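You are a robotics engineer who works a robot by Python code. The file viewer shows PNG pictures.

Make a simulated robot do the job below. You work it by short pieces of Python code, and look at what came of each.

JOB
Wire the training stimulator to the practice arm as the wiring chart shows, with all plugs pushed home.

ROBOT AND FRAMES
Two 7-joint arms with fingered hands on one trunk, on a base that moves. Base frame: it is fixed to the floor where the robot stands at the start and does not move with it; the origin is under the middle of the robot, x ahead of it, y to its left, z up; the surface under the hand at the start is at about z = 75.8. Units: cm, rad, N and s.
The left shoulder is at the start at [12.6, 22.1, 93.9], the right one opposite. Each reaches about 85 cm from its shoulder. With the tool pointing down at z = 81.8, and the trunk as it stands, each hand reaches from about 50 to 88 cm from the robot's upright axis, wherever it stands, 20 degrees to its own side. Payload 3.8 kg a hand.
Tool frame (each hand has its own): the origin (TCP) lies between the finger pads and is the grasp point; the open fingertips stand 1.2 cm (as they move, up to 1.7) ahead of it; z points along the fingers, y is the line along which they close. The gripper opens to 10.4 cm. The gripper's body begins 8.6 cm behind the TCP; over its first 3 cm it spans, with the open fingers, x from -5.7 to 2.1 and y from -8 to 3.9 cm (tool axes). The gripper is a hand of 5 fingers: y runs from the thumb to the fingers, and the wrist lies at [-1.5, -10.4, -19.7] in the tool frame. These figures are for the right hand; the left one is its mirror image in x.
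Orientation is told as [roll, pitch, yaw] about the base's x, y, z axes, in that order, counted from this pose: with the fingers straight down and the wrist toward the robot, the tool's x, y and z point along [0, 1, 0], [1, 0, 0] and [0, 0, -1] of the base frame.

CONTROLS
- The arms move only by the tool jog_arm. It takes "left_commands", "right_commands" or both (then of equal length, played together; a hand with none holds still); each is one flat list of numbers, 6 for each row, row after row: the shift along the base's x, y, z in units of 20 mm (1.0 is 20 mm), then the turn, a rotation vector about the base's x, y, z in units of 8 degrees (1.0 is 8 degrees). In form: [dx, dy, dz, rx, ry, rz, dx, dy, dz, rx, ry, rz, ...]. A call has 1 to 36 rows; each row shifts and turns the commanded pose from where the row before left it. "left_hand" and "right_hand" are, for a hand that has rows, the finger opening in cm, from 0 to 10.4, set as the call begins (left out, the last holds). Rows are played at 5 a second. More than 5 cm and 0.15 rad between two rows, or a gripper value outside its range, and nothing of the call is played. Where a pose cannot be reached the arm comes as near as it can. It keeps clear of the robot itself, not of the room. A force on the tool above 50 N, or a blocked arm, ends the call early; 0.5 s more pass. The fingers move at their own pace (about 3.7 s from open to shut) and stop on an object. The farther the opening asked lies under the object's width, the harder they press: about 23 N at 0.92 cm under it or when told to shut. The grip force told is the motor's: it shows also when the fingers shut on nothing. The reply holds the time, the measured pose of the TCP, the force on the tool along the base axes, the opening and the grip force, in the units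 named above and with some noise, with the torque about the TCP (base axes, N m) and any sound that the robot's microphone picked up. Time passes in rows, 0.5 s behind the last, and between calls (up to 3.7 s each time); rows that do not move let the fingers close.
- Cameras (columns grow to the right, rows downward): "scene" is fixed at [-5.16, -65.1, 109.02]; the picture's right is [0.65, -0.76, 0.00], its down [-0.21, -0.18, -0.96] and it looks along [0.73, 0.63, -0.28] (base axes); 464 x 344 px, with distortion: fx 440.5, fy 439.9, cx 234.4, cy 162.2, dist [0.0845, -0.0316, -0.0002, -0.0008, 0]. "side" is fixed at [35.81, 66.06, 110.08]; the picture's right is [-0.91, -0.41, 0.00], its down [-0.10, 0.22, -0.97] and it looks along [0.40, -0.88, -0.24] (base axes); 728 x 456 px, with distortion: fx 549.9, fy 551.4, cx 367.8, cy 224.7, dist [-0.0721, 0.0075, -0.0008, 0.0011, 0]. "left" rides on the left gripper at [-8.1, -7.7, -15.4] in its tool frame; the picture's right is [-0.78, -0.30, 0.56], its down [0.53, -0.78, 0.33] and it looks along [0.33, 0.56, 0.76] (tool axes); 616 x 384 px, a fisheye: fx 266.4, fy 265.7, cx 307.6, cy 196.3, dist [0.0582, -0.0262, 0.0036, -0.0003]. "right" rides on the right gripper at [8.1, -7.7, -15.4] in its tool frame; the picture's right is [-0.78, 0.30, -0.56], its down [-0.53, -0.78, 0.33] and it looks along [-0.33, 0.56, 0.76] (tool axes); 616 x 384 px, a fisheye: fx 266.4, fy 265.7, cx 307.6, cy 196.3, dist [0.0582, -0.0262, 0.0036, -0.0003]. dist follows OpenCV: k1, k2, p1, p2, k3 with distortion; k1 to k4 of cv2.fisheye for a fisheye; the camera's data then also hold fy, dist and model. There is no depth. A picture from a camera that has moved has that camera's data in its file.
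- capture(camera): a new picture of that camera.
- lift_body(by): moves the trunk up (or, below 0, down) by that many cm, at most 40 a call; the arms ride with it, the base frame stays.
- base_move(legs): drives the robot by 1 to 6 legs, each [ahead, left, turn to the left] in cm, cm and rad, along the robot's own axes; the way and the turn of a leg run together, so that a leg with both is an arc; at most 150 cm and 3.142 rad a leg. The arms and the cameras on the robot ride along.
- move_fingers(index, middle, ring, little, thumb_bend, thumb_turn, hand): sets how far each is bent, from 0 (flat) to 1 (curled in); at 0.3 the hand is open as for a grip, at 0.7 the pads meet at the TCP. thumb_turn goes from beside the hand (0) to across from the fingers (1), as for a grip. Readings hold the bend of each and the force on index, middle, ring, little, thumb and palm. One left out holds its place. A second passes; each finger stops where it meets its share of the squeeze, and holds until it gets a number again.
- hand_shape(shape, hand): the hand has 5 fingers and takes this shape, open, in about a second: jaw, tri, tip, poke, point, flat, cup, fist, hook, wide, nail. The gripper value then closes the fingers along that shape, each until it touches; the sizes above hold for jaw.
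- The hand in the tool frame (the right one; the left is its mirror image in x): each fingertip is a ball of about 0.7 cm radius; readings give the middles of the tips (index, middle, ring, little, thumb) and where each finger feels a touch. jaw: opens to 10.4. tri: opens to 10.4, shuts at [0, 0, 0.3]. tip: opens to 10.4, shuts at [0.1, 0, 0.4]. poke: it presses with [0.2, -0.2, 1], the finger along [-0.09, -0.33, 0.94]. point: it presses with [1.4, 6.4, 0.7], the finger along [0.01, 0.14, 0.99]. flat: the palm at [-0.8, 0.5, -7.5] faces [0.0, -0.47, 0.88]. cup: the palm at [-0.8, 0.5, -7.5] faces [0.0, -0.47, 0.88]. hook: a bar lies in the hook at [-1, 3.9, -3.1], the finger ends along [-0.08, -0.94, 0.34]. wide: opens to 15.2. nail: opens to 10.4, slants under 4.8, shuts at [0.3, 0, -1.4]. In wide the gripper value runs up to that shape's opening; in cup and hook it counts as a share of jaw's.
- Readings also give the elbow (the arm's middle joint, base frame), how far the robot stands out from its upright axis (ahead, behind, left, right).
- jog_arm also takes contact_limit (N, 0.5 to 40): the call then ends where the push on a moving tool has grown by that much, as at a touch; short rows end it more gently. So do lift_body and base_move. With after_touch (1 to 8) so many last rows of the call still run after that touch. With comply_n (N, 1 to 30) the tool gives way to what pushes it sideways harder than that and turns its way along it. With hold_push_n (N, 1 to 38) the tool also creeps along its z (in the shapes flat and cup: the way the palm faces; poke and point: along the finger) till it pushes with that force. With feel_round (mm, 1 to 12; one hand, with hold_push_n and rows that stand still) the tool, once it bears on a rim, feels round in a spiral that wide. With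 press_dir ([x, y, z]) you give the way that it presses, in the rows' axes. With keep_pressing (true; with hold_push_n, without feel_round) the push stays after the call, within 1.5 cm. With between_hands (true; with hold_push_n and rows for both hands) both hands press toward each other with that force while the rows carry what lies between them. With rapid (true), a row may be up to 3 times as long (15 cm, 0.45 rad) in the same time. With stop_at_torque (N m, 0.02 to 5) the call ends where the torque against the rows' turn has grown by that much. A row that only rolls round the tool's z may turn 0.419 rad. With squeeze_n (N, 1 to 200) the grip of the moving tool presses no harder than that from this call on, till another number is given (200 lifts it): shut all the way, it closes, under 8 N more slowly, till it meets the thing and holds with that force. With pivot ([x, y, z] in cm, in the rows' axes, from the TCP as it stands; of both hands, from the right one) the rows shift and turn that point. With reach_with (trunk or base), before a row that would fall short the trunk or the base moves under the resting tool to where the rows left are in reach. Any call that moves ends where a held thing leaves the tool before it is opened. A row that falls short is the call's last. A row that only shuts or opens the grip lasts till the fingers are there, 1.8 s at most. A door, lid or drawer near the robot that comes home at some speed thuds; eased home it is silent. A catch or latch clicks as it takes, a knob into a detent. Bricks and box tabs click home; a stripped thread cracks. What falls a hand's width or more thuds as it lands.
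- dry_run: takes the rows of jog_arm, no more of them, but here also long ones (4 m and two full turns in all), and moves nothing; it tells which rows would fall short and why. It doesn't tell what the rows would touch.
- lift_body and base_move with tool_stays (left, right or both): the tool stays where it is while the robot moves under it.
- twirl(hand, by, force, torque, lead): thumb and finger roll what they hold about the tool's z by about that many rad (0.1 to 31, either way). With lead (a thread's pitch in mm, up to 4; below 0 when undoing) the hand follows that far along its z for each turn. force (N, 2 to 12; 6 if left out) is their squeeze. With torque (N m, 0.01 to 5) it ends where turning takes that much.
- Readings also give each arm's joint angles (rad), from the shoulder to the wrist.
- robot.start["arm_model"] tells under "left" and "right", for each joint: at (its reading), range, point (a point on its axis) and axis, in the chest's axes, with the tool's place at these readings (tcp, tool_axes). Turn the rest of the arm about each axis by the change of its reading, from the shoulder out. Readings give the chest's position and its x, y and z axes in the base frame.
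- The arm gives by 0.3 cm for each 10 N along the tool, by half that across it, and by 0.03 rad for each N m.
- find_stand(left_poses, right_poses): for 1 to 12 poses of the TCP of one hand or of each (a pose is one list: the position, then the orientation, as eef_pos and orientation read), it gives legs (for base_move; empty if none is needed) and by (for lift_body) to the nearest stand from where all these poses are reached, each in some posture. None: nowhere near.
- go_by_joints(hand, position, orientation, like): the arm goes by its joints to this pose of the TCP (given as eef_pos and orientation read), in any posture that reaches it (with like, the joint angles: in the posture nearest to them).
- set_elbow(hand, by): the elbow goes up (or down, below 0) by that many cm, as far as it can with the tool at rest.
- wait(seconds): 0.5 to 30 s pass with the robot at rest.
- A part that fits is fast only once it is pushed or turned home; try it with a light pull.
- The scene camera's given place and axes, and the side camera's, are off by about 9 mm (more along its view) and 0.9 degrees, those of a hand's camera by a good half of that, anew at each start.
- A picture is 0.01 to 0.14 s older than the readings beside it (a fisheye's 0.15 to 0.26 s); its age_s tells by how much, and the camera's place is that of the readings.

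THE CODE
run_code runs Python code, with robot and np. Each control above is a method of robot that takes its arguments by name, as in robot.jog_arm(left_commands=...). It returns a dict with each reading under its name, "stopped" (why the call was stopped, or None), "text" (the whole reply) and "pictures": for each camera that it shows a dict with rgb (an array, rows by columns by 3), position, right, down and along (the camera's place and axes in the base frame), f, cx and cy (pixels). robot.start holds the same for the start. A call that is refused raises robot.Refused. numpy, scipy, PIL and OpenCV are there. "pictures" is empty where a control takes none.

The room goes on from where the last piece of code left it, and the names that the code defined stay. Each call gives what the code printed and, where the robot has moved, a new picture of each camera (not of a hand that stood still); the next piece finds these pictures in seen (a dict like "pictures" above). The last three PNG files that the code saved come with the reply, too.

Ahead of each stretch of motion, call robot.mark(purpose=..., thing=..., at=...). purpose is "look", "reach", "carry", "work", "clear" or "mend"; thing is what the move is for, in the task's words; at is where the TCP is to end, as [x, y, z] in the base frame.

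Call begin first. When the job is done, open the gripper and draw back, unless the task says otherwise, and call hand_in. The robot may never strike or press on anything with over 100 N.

Request:
begin()

```text
The code runs in /workdir/runs/start0.
time: 0.0
left_eef_pos: [48.16, 8.47, 103.57]
left_orientation: [0.0, 0.0, 0.001]
left_contact_force: [0.6, 0.0, 0.0]
left_wrist_torque: [-0.01, -0.02, 0.03]
left_opening: 10.38
left_finger_force: 0.1
left_shape: jaw
left_bend: [0.3, 0.3, 0.3, 0.3, 0.3, 0.97]
left_finger forces: [0.0, 0.0, 0.1, 0.1, 0.1, 0.0]
left_fingertips: [[-0.59, 5.9, 0.29], [1.09, 5.92, 0.36], [2.82, 6.03, -0.01], [4.3, 5.67, -1.94], [-0.01, -5.86, 0.18]]
left_joint angles: [2.375, 0.616, -1.021, 1.916, 1.489, -2.011, 1.222]
left_elbow: [35.21, 37.24, 104.49]
right_eef_pos: [45.78, -29.06, 111.52]
right_orientation: [0.001, 0.001, 0.0]
right_contact_force: [0.4, 0.3, -1.0]
right_wrist_torque: [-0.03, -0.04, 0.01]
right_opening: 10.36
right_finger_force: 0.1
right_shape: jaw
right_bend: [0.3, 0.3, 0.3, 0.3, 0.3, 0.97]
right_finger forces: [0.1, 0.0, 0.0, 0.1, 0.0, 0.1]
right_fingertips: [[0.61, 5.77, 0.25], [-1.19, 5.9, 0.34], [-2.88, 5.96, 0.03], [-4.28, 5.73, -1.86], [0.02, -5.87, 0.19]]
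right_joint angles: [0.524, 2.169, 0.744, 1.733, 2.084, -1.587, 0.536]
right_elbow: [13.04, -45.15, 112.04]
trunk travel left (down, up): [-5.2, 40.5]
robot x, y, heading: [0.24, 0.22, 0.002]
stands out: [55.7, 31.6, 44.3, 52.9]
chest position: [8.98, -0.06, 95.51]
chest axes: [[0.911, 0.0, -0.4124], [0.0, 1.0, 0.0], [0.4124, 0.0, 0.911]]
at 0 s; pictures: scene, right, left, side
```

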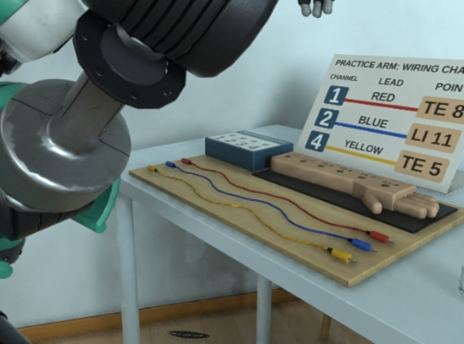

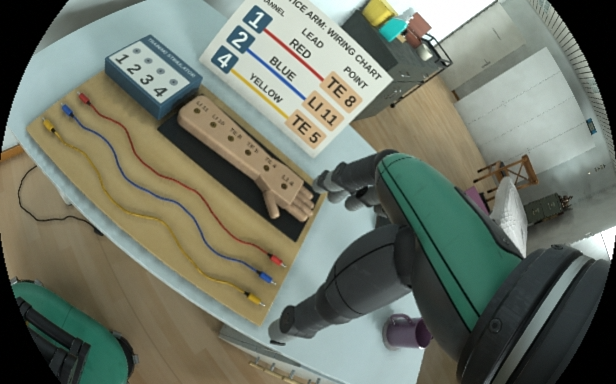

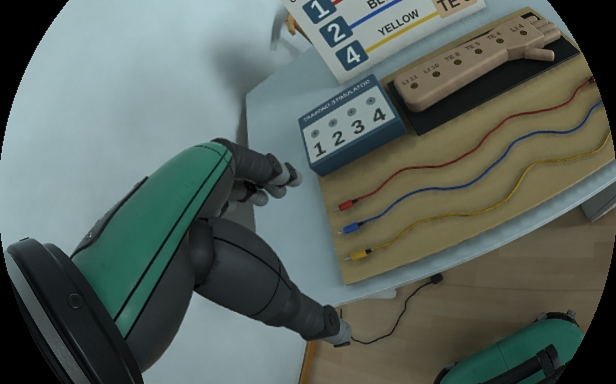

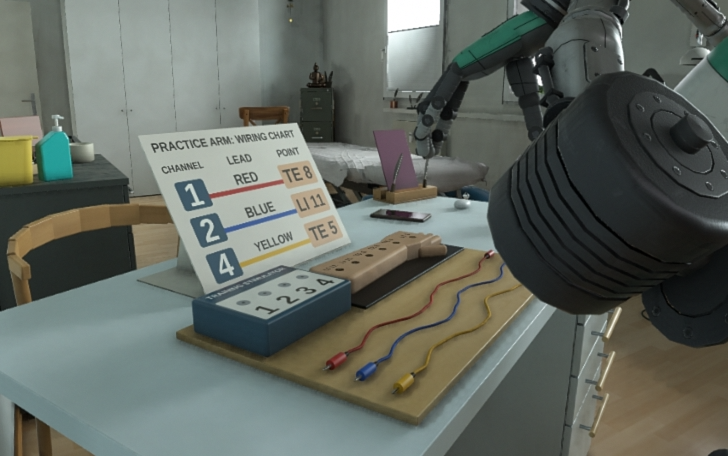

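```python
import cv2, json
from PIL import Image
print(robot.start.keys())
P=robot.start['pictures']
for k,v in P.items():
    print(k,{a:(b if a!='rgb' else b.shape) for a,b in v.items()})
def crop(p,x0,y0,x1,y1,s,name):
    im=p['rgb'][y0:y1,x0:x1]
    im=cv2.resize(im,None,fx=s,fy=s,interpolation=cv2.INTER_CUBIC)
    Image.fromarray(im.astype(np.uint8)).save(name)
crop(P['left'],290,0,616,300,4,'a.png')
crop(P['right'],20,0,400,330,3.5,'b.png')
crop(P['side'],160,200,560,440,3.5,'c.png')
print(robot.start['arm_model'])
```

```text
dict_keys(['stopped', 'text', 'time', 'left_eef_pos', 'left_orientation', 'left_contact_force', 'left_wrist_torque', 'left_opening', 'left_finger_force', 'left_shape', 'left_bend', 'left_finger forces', 'left_fingertips', 'left_joint angles', 'left_elbow', 'right_eef_pos', 'right_orientation', 'right_contact_force', 'right_wrist_torque', 'right_opening', 'right_finger_force', 'right_shape', 'right_bend', 'right_finger forces', 'right_fingertips', 'right_joint angles', 'right_elbow', 'trunk travel left (down, up)', 'robot x, y, heading', 'stands out', 'chest position', 'chest axes', 'pictures', 'arm_model'])
scene {'position': array([ -5.16, -65.1 , 109.02]), 'right': array([ 0.6549, -0.7557,  0.    ]), 'down': array([-0.2116, -0.1834, -0.96  ]), 'along': array([ 0.7255,  0.6287, -0.28  ]), 'f': 440.5, 'cx': 234.4, 'cy': 162.2, 'fy': 439.9, 'dist': array([ 0.0845, -0.0316, -0.0002, -0.0008,  0.    ]), 'model': 'radial', 'age_s': 0.04, 'rgb': (344, 464, 3)}
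right {'position': array([ 37.97, -21.05, 126.99]), 'right': array([ 0.2967, -0.7759,  0.5567]), 'down': array([-0.7772, -0.5349, -0.3314]), 'along': array([ 0.555 , -0.3344, -0.7618]), 'f': 266.4, 'cx': 307.6, 'cy': 196.3, 'fy': 265.7, 'dist': array([ 0.0582, -0.0262,  0.0036, -0.0003]), 'model': 'fisheye', 'age_s': 0.257, 'rgb': (384, 616, 3)}
left {'position': array([ 40.23,   0.23, 119.17]), 'right': array([-0.296 , -0.7758, -0.5572]), 'down': array([-0.7775,  0.5346, -0.3312]), 'along': array([ 0.5548,  0.3352, -0.7615]), 'f': 266.4, 'cx': 307.6, 'cy': 196.3, 'fy': 265.7, 'dist': array([ 0.0582, -0.0262,  0.0036, -0.0003]), 'model': 'fisheye', 'age_s': 0.176, 'rgb': (384, 616, 3)}
side {'position': array([ 35.81,  66.06, 110.08]), 'right': array([-0.9099, -0.4147,  0.    ]), 'down': array([-0.0987,  0.2166, -0.9713]), 'along': array([ 0.4028, -0.8838, -0.238 ]), 'f': 549.9, 'cx': 367.8, 'cy': 224.7, 'fy': 551.4, 'dist': array([-0.0721,  0.0075, -0.0008,  0.0011,  0.    ]), 'model': 'radial', 'age_s': 0.031, 'rgb': (456, 728, 3)}
{'left': {'at': [2.37592, 0.61575, -1.02137, 1.9155, 1.48807, -2.0101, 1.22138], 'range': [[-1.15192, 2.96706], [-0.40143, 2.56563], [-2.56563, 2.56563], [0.03491, 2.51327], [-2.86234, 2.86234], [-2.00713, 2.00713], [-3.00197, 3.00197]], 'point': [[3.96, 15.21, 0.01], [3.96, 22.11, 0.01], [8.91, 27.17, 5.17], [20.37, 36.92, 19.33], [19.55, 28.91, 26.68], [14.55, 9.94, 37.29], [19.37, 9.94, 34.65]], 'axis': [[0.0, -1.0, 0.0], [-0.7212, 0.0, 0.6928], [-0.5655, -0.5776, -0.5887], [0.824, -0.4263, -0.3732], [0.2244, 0.8504, -0.4759], [-0.4505, -0.3425, -0.8245], [-0.8775, -0.0001, 0.4795]], 'slides': [False, False, False, False, False, False, False], 'tcp': [32.19, 8.45, 23.62], 'tool_axes': [[-0.0001, 1.0, 0.0], [0.9111, 0.0001, 0.4122], [0.4122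, 0.0001, -0.9111]]}, 'right': {'at': [0.52308, 2.16962, 0.74351, 1.73294, 2.08305, -1.58616, 0.53512], 'range': [[-1.15192, 2.96706], [-0.40143, 2.56563], [-2.56563, 2.56563], [0.03491, 2.51327], [-2.86234, 2.86234], [-2.00713, 2.00713], [-3.00197, 3.00197]], 'point': [[3.96, -15.2, 0.01], [3.96, -22.11, 0.01], [1.49, -29.34, 4.29], [-3.21, -45.1, 16.79], [0.33, -41.98, 26.62], [9.22, -30.61, 43.62], [14.05, -30.61, 40.99]], 'axis': [[0.0, -1.0, 0.0], [-0.8661, 0.0, -0.4998], [-0.2817, -0.826, 0.4882], [-0.8902, 0.4149, 0.1883], [0.3989, 0.5098, 0.7622], [0.2444, -0.8602, 0.4475], [0.8776, -0.0001, -0.4794]], 'slides': [False, False, False, False, False, False, False], 'tcp': [26.87, -29.11, 29.96], 'tool_axes': [[0.0001, 1.0, 0.0], [0.911, -0.0001, 0.4124], [0.4124, 0.0, -0.911]]}}
at 0 s; pictures: a.png, b.png, c.png
```

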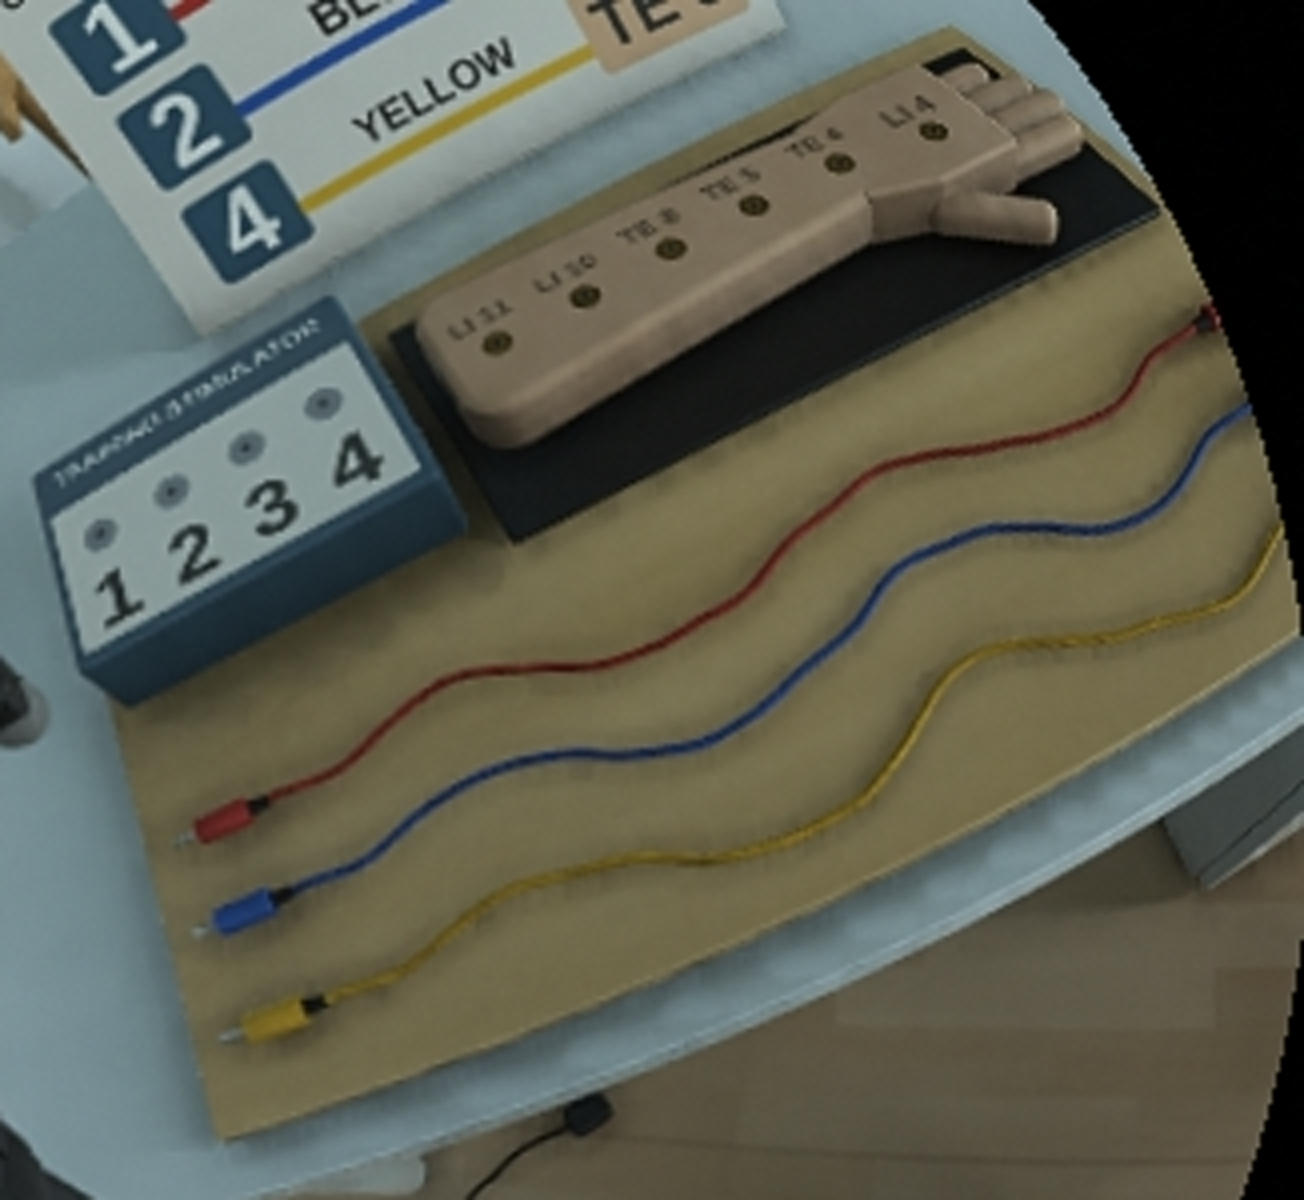

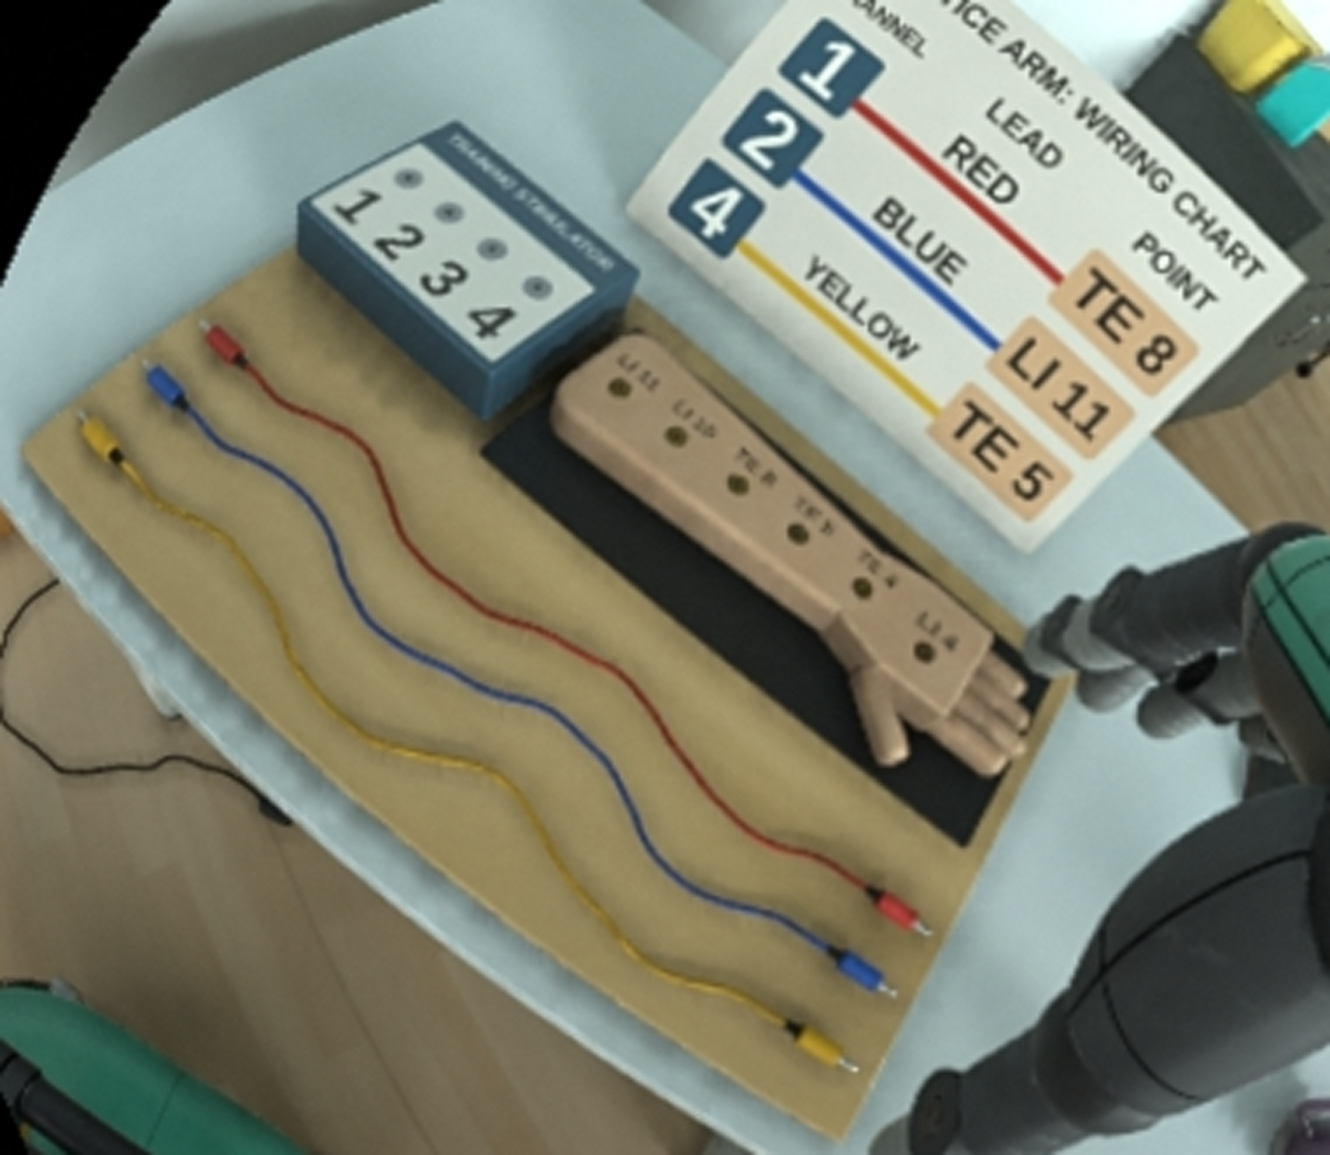

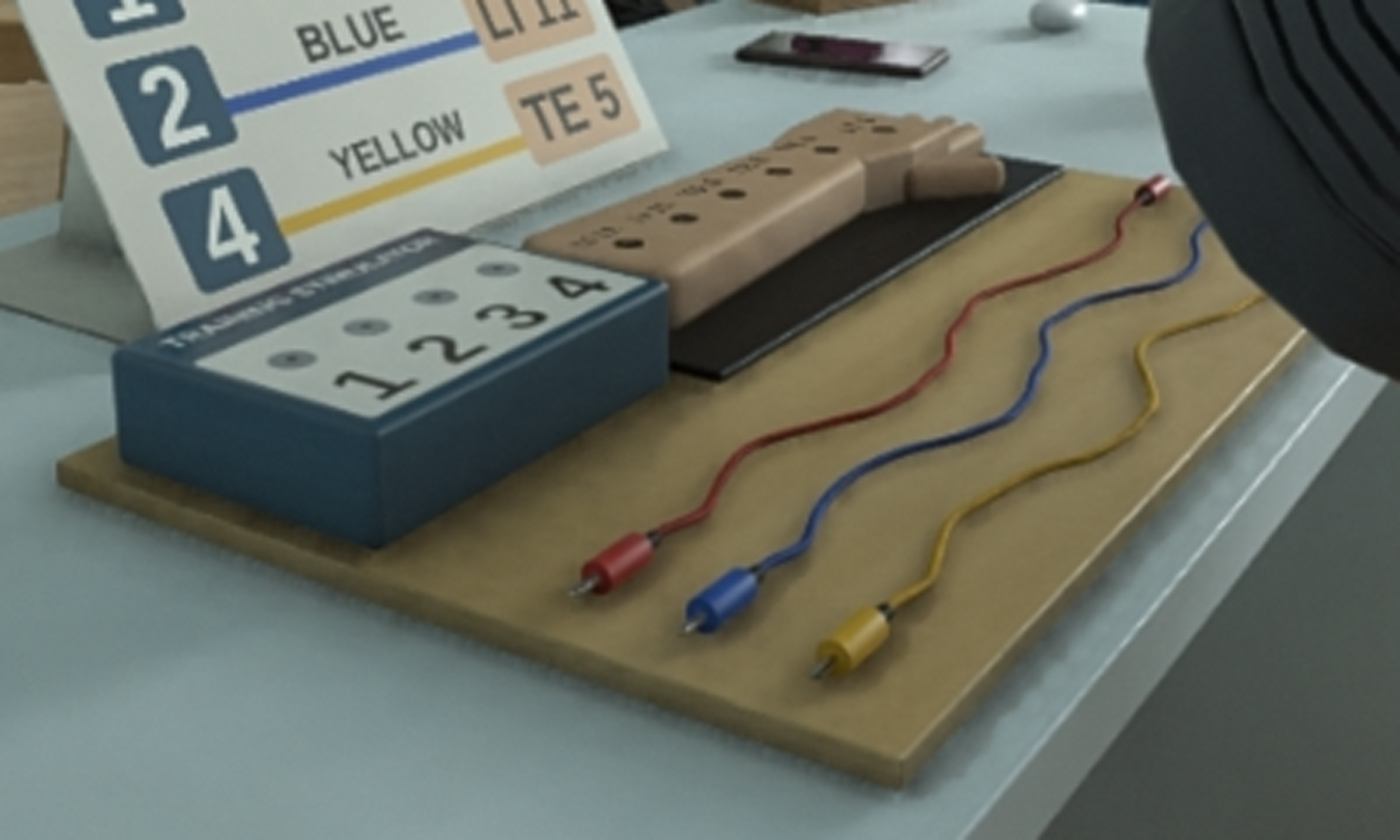

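```python
from scipy.spatial.transform import Rotation as Rot
from scipy.optimize import least_squares
def camR(p): return np.array([p['right'],p['down'],p['along']],float)
def proj(p,X):
    X=np.atleast_2d(np.asarray(X,float)); c=(X-np.asarray(p['position']))@camR(p).T
    d=p['dist']
    if p['model']=='fisheye':
        r=np.hypot(c[:,0],c[:,1]); th=np.arctan2(r,c[:,2])
        td=th*(1+d[0]*th**2+d[1]*th**4+d[2]*th**6+d[3]*th**8)
        x=c[:,0]/np.maximum(r,1e-9)*td; y=c[:,1]/np.maximum(r,1e-9)*td
    else:
        a=c[:,0]/c[:,2]; b=c[:,1]/c[:,2]; r2=a*a+b*b
        k=1+d[0]*r2+d[1]*r2**2+d[4]*r2**3
        x=a*k+2*d[2]*a*b+d[3]*(r2+2*a*a); y=b*k+d[2]*(r2+2*b*b)+2*d[3]*a*b
    return np.stack([p['f']*x+p['cx'],p['fy']*y+p['cy']],1)
def ray(p,uv):
    K=np.array([[p['f'],0,p['cx']],[0,p['fy'],p['cy']],[0,0,1.]])
    u=np.array(uv,float).reshape(1,1,2)
    if p['model']=='fisheye': n=cv2.fisheye.undistortPoints(u,K,np.array(p['dist'],float)).ravel()
    else: n=cv2.undistortPoints(u,K,np.array(p['dist'],float)).ravel()
    d=np.array([n[0],n[1],1.])@camR(p); return d/np.linalg.norm(d)
def onz(p,uv,z):
    d=ray(p,uv); o=np.asarray(p['position']); return o+d*(z-o[2])/d[2]
def tri(obs):
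    A=np.zeros((3,3));b=np.zeros(3)
    for p,uv in obs:
        d=ray(p,uv);M=np.eye(3)-np.outer(d,d);A+=M;b+=M@p['position']
    X=np.linalg.solve(A,b); return X,[np.round(proj(p,X)[0]-uv,1) for p,uv in obs]
def cap(cam,n=1):
    ps=[]
    for i in range(n):
        r=robot.capture(camera=cam); ps.append(r['pictures'][cam])
    p=dict(ps[-1]); p['rgb']=np.mean([q['rgb'].astype(np.float32) for q in ps],0)
    for k in ('position','right','down','along'): p[k]=np.mean([q[k] for q in ps],0)
    U,_,Vt=np.linalg.svd(camR(p)); Rm=U@Vt; p['right'],p['down'],p['along']=Rm
    p['r']=r; p['allpos']=[q['position'] for q in ps]
    return p
def save(im,name): Image.fromarray(np.clip(im,0,255).astype(np.uint8)).save(name)
def ortho(p,z,x0,x1,y0,y1,s):
    xs=np.arange(x1,x0,-1/s); ys=np.arange(y1,y0,-1/s)
    Y,X=np.meshgrid(ys,xs)
    uv=proj(p,np.stack([X.ravel(),Y.ravel(),np.full(X.size,z)],1)).astype(np.float32)
    return cv2.remap(p['rgb'].astype(np.float32),uv[:,0].reshape(X.shape),uv[:,1].reshape(X.shape),cv2.INTER_CUBIC)
S={c:cap(c,6) for c in ('left','right','side','scene')}
print(S['left']['r']['text']); print(S['left']['allpos'])
def L(u,v): return ((u+.5)/4-.5+290,(v+.5)/4-.5)
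def Rr(u,v): return ((u+.5)/3.5-.5+20,(v+.5)/3.5-.5)
def Sd(u,v): return ((u+.5)/3.5-.5+160,(v+.5)/3.5-.5+200)
pts={'c1':(L(100,534),Rr(408,178),Sd(292,359)),'c2':(L(171,491),Rr(449,212),Sd(366,327)),'c3':(L(246,447),Rr(492,248),Sd(435,296)),'c4':(L(323,404),Rr(537,287),Sd(498,269)),
'LI11':(L(497,343),Rr(620,387),Sd(628,244)),'LI10':(L(585,296),Rr(677,434),Sd(683,218)),'TE8':(L(671,248),Rr(738,483),Sd(732,194)),'TE5':(L(754,204),Rr(798,532),Sd(778,172)),'TE4':(L(840,162),Rr(863,587),Sd(826,150)),'LI4':(L(933,131),Rr(925,652),Sd(884,129)),
'rL':(L(222,822),Rr(224,345),Sd(620,562)),'bL':(L(244,911),Rr(163,385),Sd(722,598)),'yL':(L(275,1018),Rr(100,438),Sd(853,640)),'corner':(L(222,1138),Rr(24,450),Sd(900,762))}
for k,v in pts.items():
    X,e=tri([(S[c],u) for c,u in zip(('left','right','side'),v)]); X2,e2=tri([(S[c],u) for c,u in zip(('left','right'),v)])
    print(k,X.round(2),e,X2.round(2),e2)
save(np.vstack([ortho(S['left'],76.5,38,78,-35,30,16),ortho(S['right'],76.5,38,78,-35,30,16)]),'a.png')
crop(S['scene'],110,110,464,300,4,'b.png')
```

```text
taken
[array([ 40.23,   0.23, 119.17]), array([ 40.23,   0.23, 119.17]), array([ 40.23,   0.23, 119.17]), array([ 40.23,   0.23, 119.17]), array([ 40.23,   0.23, 119.17]), array([ 40.23,   0.23, 119.17])]
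c1 [78.77 10.31 82.02] [array([0.3, 2.6]), array([ 3.6, -5. ]), array([5.6, 4.3])] [76.66  9.31 83.56] [array([3.5, 2.5]), array([ 1.2, -3.6])]
c2 [78.26  6.12 81.99] [array([0. , 2.6]), array([ 3.7, -4.7]), array([5.4, 3.9])] [76.25  5.34 83.47] [array([3.3, 2.5]), array([ 1.2, -3.5])]
c3 [77.69  1.9  82.02] [array([-0.4,  2.6]), array([ 3.7, -4.5]), array([5.3, 3.6])] [75.69  1.3  83.5 ] [array([3. , 2.5]), array([ 1.2, -3.2])]
c4 [77.11 -2.29 81.98] [array([-0.7,  2.4]), array([ 3.8, -4.3]), array([5.3, 3.5])] [75.2  -2.7  83.39] [array([2.8, 2.4]), array([ 1.2, -3. ])]
LI11 [ 75.   -10.6   80.97] [array([-1.5,  2.2]), array([ 3.7, -3.7]), array([5.2, 2.8])] [ 73.18 -10.7   82.42] [array([2.3, 2.2]), array([ 1.1, -2.5])]
LI10 [ 74.37 -15.29  81.02] [array([-1.9,  2. ]), array([ 3.6, -3.3]), array([5.1, 2.5])] [ 72.53 -15.2   82.53] [array([1.9, 1.9]), array([ 1. , -2.1])]
TE8 [ 73.91 -20.14  81.  ] [array([-2.2,  2. ]), array([ 3.6, -3.1]), array([5.1, 2.2])] [ 72.02 -19.85  82.6 ] [array([1.8, 1.8]), array([ 0.9, -2. ])]
TE5 [ 73.36 -24.92  81.02] [array([-2.6,  2. ]), array([ 3.6, -2.7]), array([5. , 1.8])] [ 71.37 -24.39  82.78] [array([1.6, 1.6]), array([ 0.8, -1.7])]
TE4 [ 72.67 -30.15  81.01] [array([-2.8,  1.8]), array([ 3.4, -2.5]), array([4.9, 1.6])] [ 70.72 -29.4   82.76] [array([1.4, 1.4]), array([ 0.7, -1.5])]
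LI4 [ 71.17 -35.51  81.05] [array([-2.7,  1.3]), array([ 3.1, -2.6]), array([4.9, 1.6])] [ 69.42 -34.64  82.6 ] [array([1.2, 1.3]), array([ 0.6, -1.3])]
rL [63.68 12.04 77.66] [array([0.7, 1.1]), array([ 2.8, -5.4]), array([6.8, 4.6])] [63.1  11.83 77.71] [array([2.8, 3. ]), array([ 1.5, -3.3])]
bL [59.29 12.88 77.71] [array([0.4, 1.1]), array([ 3.1, -5.5]), array([7.8, 4.6])] [58.65 12.62 77.85] [array([2.6, 3.2]), array([ 1.6, -3.3])]
yL [54.35 13.47 77.65] [array([0.7, 0.4]), array([ 2.6, -5.5]), array([8.3, 4.4])] [54.   13.62 77.05] [array([2.1, 3.1]), array([ 1.6, -2.9])]
corner [51.09 17.95 76.67] [array([ 1.4, -0.5]), array([ 1.8, -5.6]), array([9.2, 5. ])] [51.07 19.03 74.56] [array([1.6, 2.7]), array([ 1.5, -2.3])]
at 0 s; pictures: a.png, b.png
```

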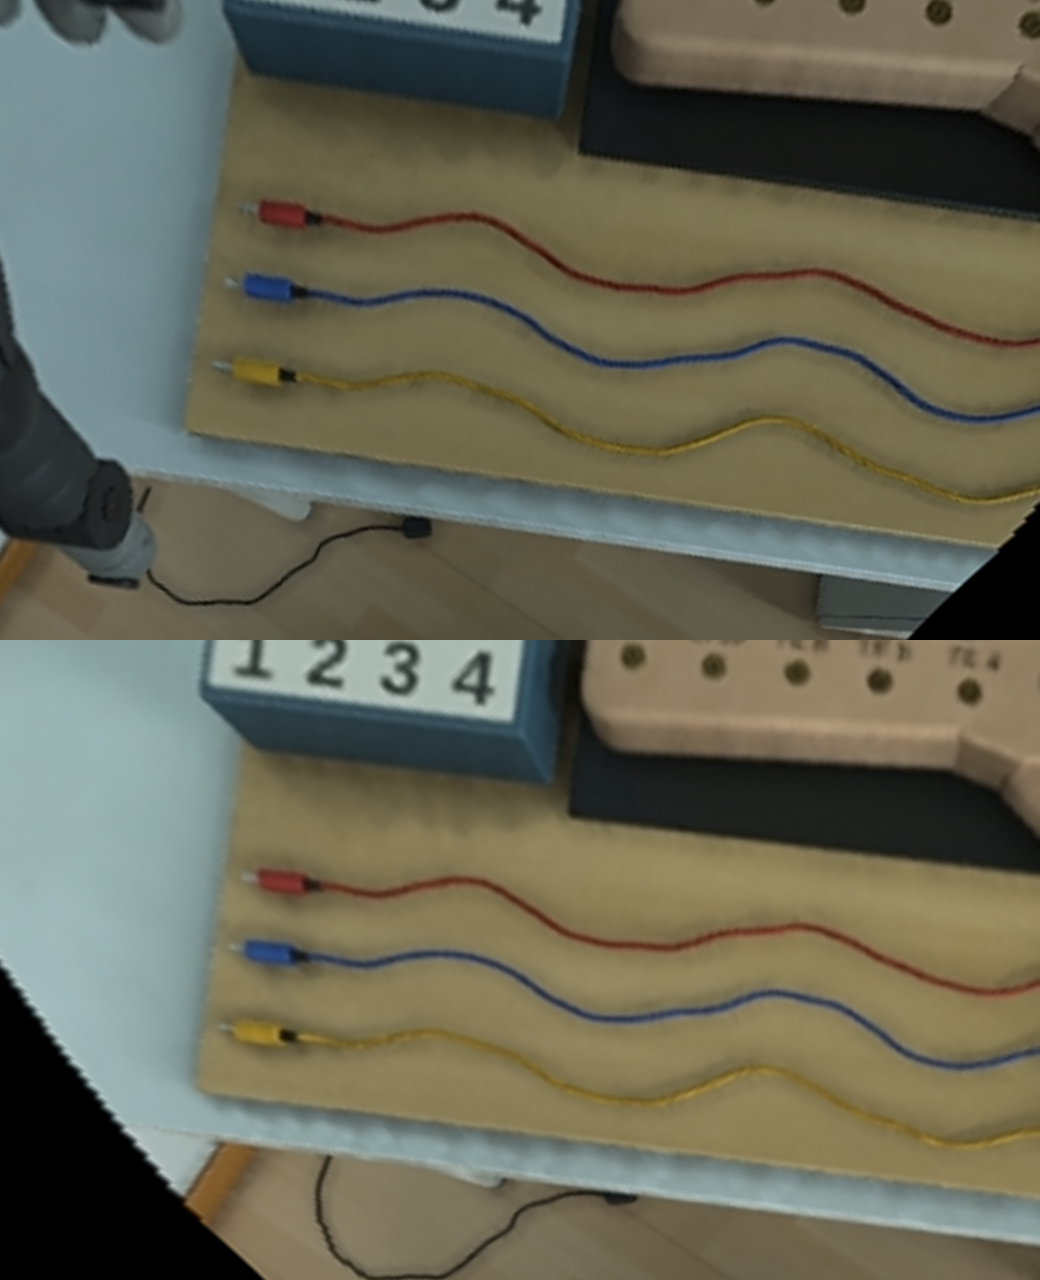

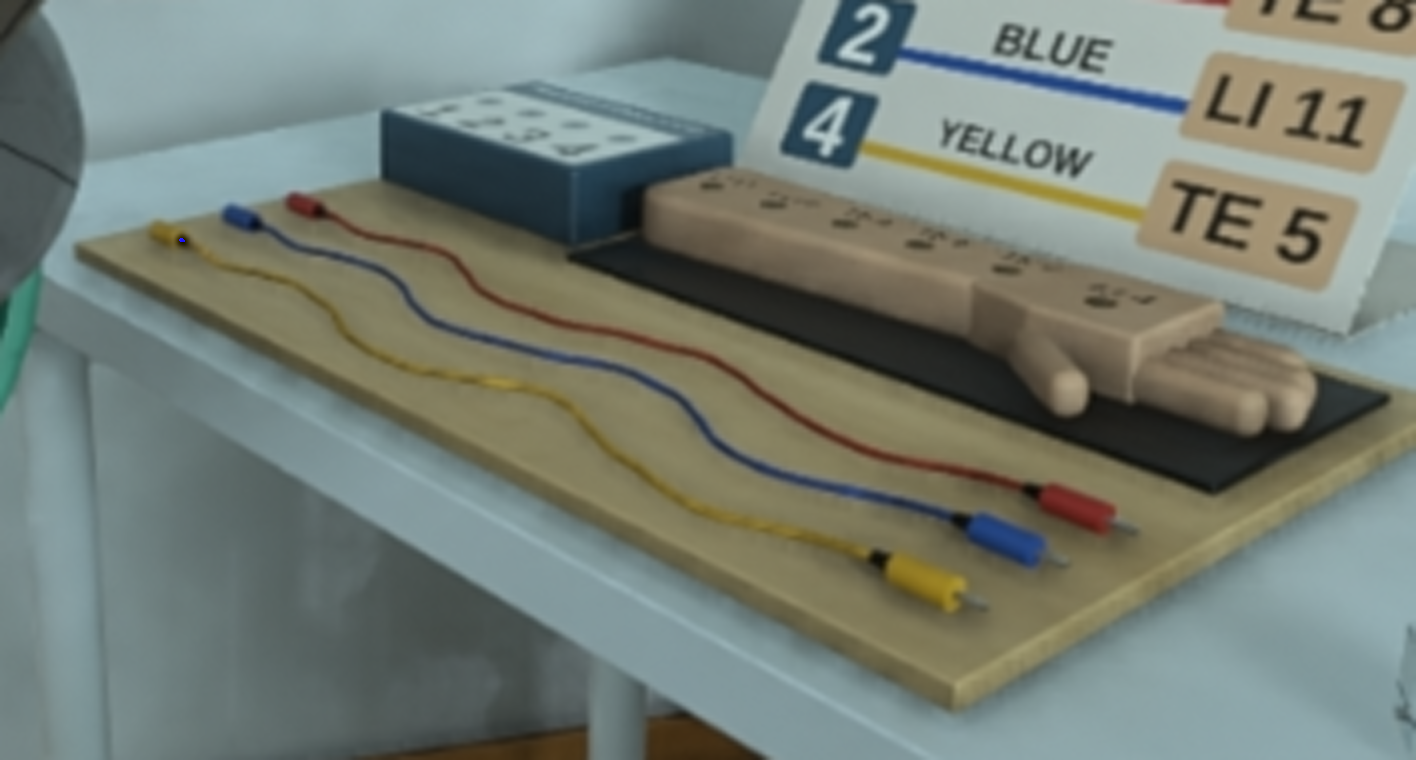

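```python
def crop(p,x0,y0,x1,y1,s,name=None,marks=None,gamma=1.0):
    im=np.asarray(p['rgb'],np.float32)[y0:y1,x0:x1]
    im=cv2.resize(im,None,fx=s,fy=s,interpolation=cv2.INTER_CUBIC)
    im=np.ascontiguousarray((255*(np.clip(im,0,255)/255)**gamma).astype(np.uint8))
    if marks is not None:
        for u,v in marks:
            cv2.circle(im,(int(round((u-x0+.5)*s-.5)),int(round((v-y0+.5)*s-.5))),2,(255,0,255),-1)
    if name: save(im,name)
    return im
def uc(x0,y0,s): return lambda u,v:((u+.5)/s-.5+x0,(v+.5)/s-.5+y0)
R0=np.array([[0,1,0],[1,0,0],[0,0,-1.]]).T
def Rof(o): return Rot.from_euler('xyz',o).as_matrix()@R0
def oof(R): return Rot.from_matrix(R@R0.T).as_euler('xyz')
st=robot.start
tipsW={h:np.array(st[h+'_eef_pos'])+np.array(st[h+'_fingertips'])@Rof(st[h+'_orientation']).T for h in('left','right')}
a=crop(S['side'],390,50,570,180,5,marks=proj(S['side'],tipsW['right']),gamma=.7)
b=crop(S['scene'],230,0,410,40,5,marks=proj(S['scene'],tipsW['right']),gamma=.7)
save(np.vstack([a,b]),'a.png')
crop(S['left'],220,130,380,370,5,'b.png',marks=proj(S['left'],tipsW['left']),gamma=.6)
crop(S['right'],250,130,410,370,5,'c.png',marks=proj(S['right'],tipsW['right']),gamma=.6)
print(S['left']['r'].keys())
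```

```text
dict_keys(['stopped', 'text', 'taken', 'pictures'])
at 0 s; pictures: a.png, b.png, c.png
```

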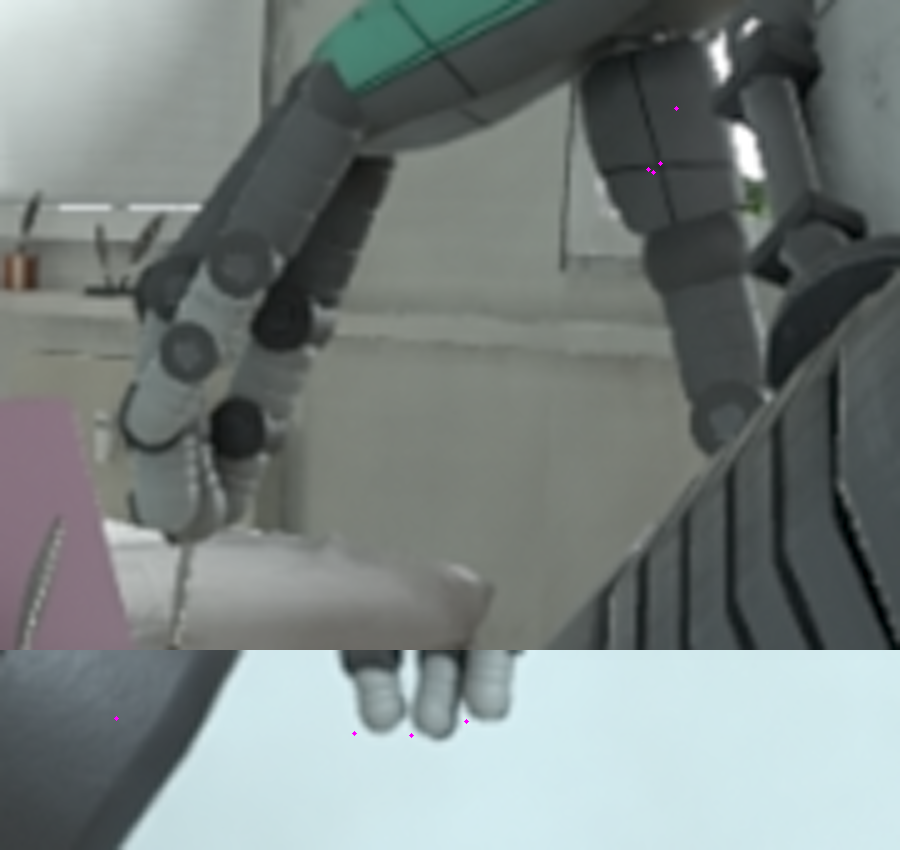

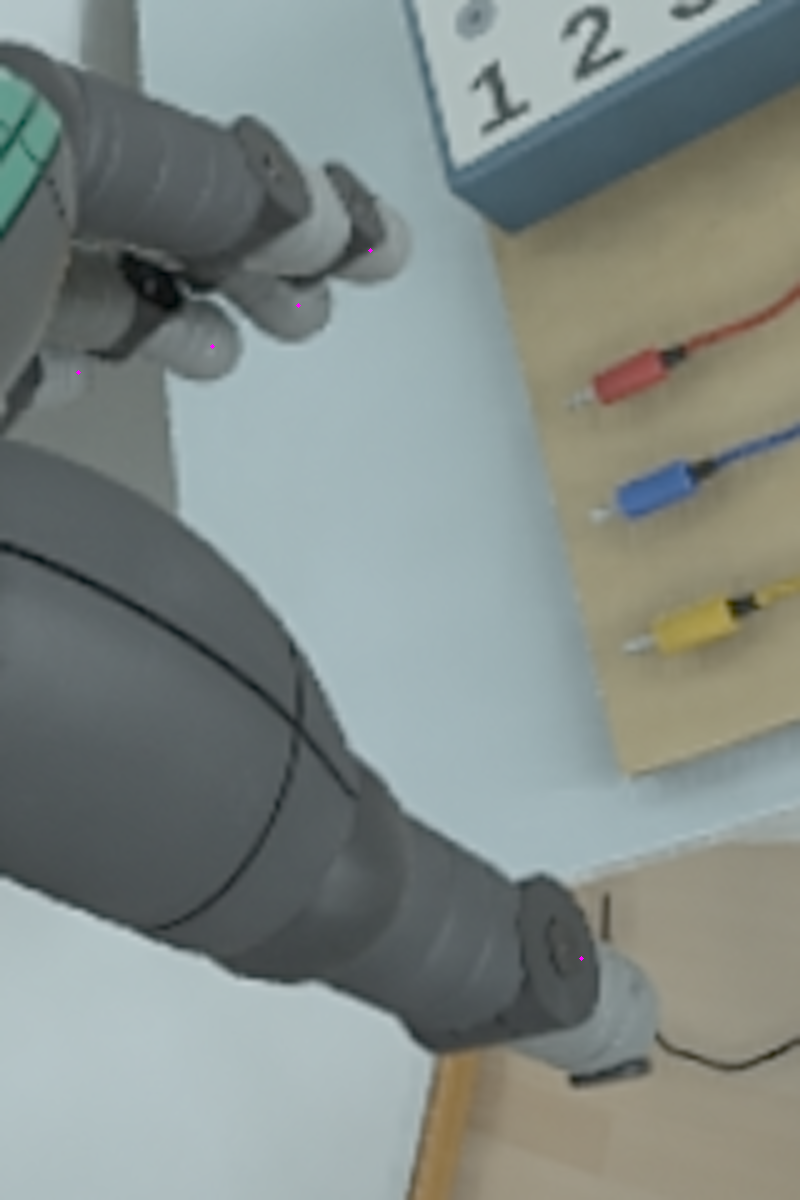

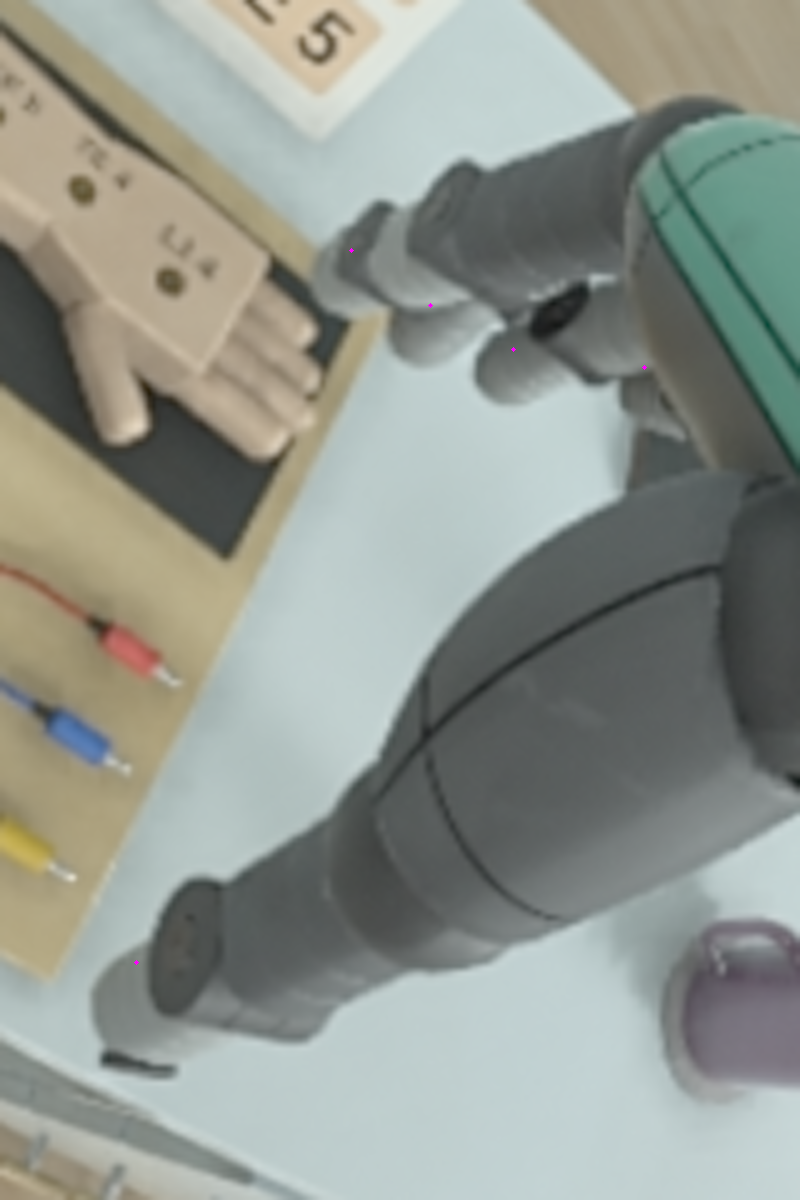

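```python
Sc=uc(110,110,4)
OBS=[]  # (cam, pic, name, uv, sigma)
for k,v in pts.items():
    for c,u in zip(('left','right','side'),v): OBS.append((c,S[c],k,u,0.3 if k[1]!='L' and k!='corner' else .6))
for k,u in {'c1':(489,101),'c2':(531,113),'c3':(576,125),'c4':(622,138),'LI11':(713,185),'LI10':(775,203),'TE8':(846,222),'TE5':(921,243),'TE4':(1008,268),'LI4':(1102,301),'rL':(303,205),'bL':(239,216),'yL':(166,234),'corner':(76,246),'rR':(1078,508),'bR':(1006,540),'yR':(926,583),'cornerR':(954,684),'matFL':(568,256),'matFR':(1214,488),'boxFR':(575,168),'chartBR':(1349,332)}.items():
    OBS.append(('scene',S['scene'],k,Sc(*u),.5))
for k,u in {'rR':(899,911),'bR':(860,971),'yR':(820,1046),'cornerR':(838,1138),'matFL':(482,452),'matFR':(966,846),'boxFR':(490,380),'chartBR':(1029,551),'chartBL':(627,211)}.items():
    OBS.append(('right',S['right'],k,Rr(*u),.6))
for k,u in {'matFL':(515,543),'chartBL':(201,335),'chartBR':(786,26)}.items():
    OBS.append(('left',S['left'],k,L(*u),.6))
for k,u in {'matFL':(720,376),'matFR':(1064,167),'boxFR':(665,285),'chartBR':(668,148),'rR':(1155,189)}.items():
    OBS.append(('side',S['side'],k,Sd(*u),.6))
FIX=[]
f=uc(220,130,5)
for i,u in enumerate([(372,243),(293,305),(203,343)]): FIX.append(('left',S['left'],tipsW['left'][i],f(*u),2.))
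f=uc(250,130,5)
for i,u in enumerate([(350,280),(426,330),(511,370)]): FIX.append(('right',S['right'],tipsW['right'][i],f(*u),2.))
f=uc(230,0,5)
for i,u in enumerate([(382,60),(436,67),(488,48)]): FIX.append(('scene',S['scene'],tipsW['right'][i],f(*u),1.2))
f=uc(390,50,5)
FIX.append(('side',S['side'],tipsW['left'][3],f(160,415),1.5));FIX.append(('side',S['side'],tipsW['left'][2],f(165,503),1.5))
CAMS=['left','right','side','scene']
COR={c:np.zeros(6) for c in CAMS}
def corr(p,x):
    q=dict(p);Rm=camR(p); q['position']=np.asarray(p['position'])+x[:3]@Rm
    q['right'],q['down'],q['along']=Rot.from_rotvec(x[3:]).as_matrix().T@Rm
    return q
names=sorted({o[2] for o in OBS})
PT={n:tri([(o[1],o[3]) for o in OBS if o[2]==n])[0] for n in names}
def res(x):
    C={c:x[6*i:6*i+6] for i,c in enumerate(CAMS)}; X=dict(zip(names,x[24:].reshape(-1,3)));r=[]
    for c,p,n,u,s in OBS: r+=list((proj(corr(p,C[c]),X[n])[0]-u)/s)
    for c,p,Y,u,s in FIX: r+=list((proj(corr(p,C[c]),Y)[0]-u)/s)
    for c in CAMS:
        k=.55 if c in('left','right') else 1
        r+=list(C[c]/(k*np.array([.6,.6,1.,.011,.011,.011])))
    for g in (['c1','c2','c3','c4'],['LI11','LI10','TE8','TE5','TE4','LI4'],['rL','bL','yL','rR','bR','yR'],['corner','cornerR'],['matFL','matFR'],['chartBL','chartBR']):
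        z=np.array([X[n][2] for n in g]); r+=list((z-z.mean())/.03)
    return np.array(r)
sol=least_squares(res,np.r_[np.zeros(24),np.concatenate([PT[n] for n in names])],loss='soft_l1')
COR={c:sol.x[6*i:6*i+6] for i,c in enumerate(CAMS)};PT=dict(zip(names,sol.x[24:].reshape(-1,3)))
print(sol.cost,len(sol.fun),np.abs(sol.fun).max())
for c in CAMS: print(c,COR[c].round(3))
sd=np.sqrt(np.diag(np.linalg.inv(sol.jac.T@sol.jac)))[24:].reshape(-1,3)
for n,s in zip(names,sd): print(n,PT[n].round(2),s.round(2))
for c,p,Y,u,s in FIX: print(c,(proj(corr(p,COR[c]),Y)[0]-u).round(1))
SC={c:corr(S[c],COR[c]) for c in CAMS}
zp=PT['rL'][2]
save(np.hstack([ortho(SC['left'],zp,50,68,6,18,50),ortho(SC['right'],zp,43,61,-50,-38,50)]),'a.png')
crop(S['side'],310,335,440,435,10,'b.png',gamma=.7)
crop(S['left'],390,10,550,110,8,'c.png',gamma=.7)
```

```text
21.949136650018005 230 3.332529527148849
left [-1.380e-01  7.000e-03  1.349e+00 -1.000e-03  3.000e-03 -3.000e-03]
right [ 0.064 -0.36   0.199  0.005  0.002  0.02 ]
side [-0.134  0.238 -0.053 -0.002  0.008 -0.006]
scene [-0.03   0.04  -0.761 -0.013 -0.01  -0.005]
LI10 [ 74.43 -14.96  81.05] [0.19 0.12 0.19]
LI11 [ 75.07 -10.32  81.04] [0.18 0.12 0.19]
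LI4 [ 71.14 -34.97  81.04] [0.22 0.15 0.19]
TE4 [ 72.63 -29.64  81.04] [0.21 0.14 0.19]
TE5 [ 73.36 -24.49  81.04] [0.2  0.13 0.19]
TE8 [ 73.93 -19.75  81.04] [0.19 0.12 0.19]
bL [59.65 13.05 77.82] [0.15 0.16 0.18]
bR [ 52.14 -39.86  77.81] [0.23 0.16 0.18]
boxFR [70.1  -4.14 81.79] [0.18 0.17 0.2 ]
c1 [78.99 10.33 82.07] [0.19 0.17 0.19]
c2 [78.43  6.19 82.06] [0.18 0.16 0.19]
c3 [77.84  2.02 82.07] [0.18 0.14 0.19]
c4 [77.22 -2.11 82.06] [0.18 0.14 0.19]
chartBL [93.86  0.38 76.31] [0.37 0.25 0.27]
chartBR [ 87.93 -41.05  76.32] [0.33 0.22 0.27]
corner [51.53 18.17 76.88] [0.15 0.17 0.19]
cornerR [ 43.08 -42.51  76.89] [0.25 0.17 0.19]
matFL [68.06 -5.49 77.44] [0.18 0.13 0.2 ]
matFR [ 62.64 -43.66  77.45] [0.24 0.18 0.2 ]
rL [63.96 12.19 77.82] [0.16 0.16 0.18]
rR [ 56.51 -40.72  77.81] [0.22 0.17 0.18]
yL [54.72 13.69 77.81] [0.15 0.16 0.18]
yR [ 47.19 -39.23  77.81] [0.22 0.16 0.18]
left [-0.2  0. ]
left [ 0.3 -0.8]
left [-0.1  0.3]
right [-1.1 -0.6]
right [-0.1  0. ]
right [-0.2  0.4]
scene [-0.4 -0.2]
scene [ 0.1 -1.3]
scene [ 0.7 -0.2]
side [-0.2  0.8]
side [-0.4  0.7]
at 0 s; pictures: a.png, b.png, c.png
```

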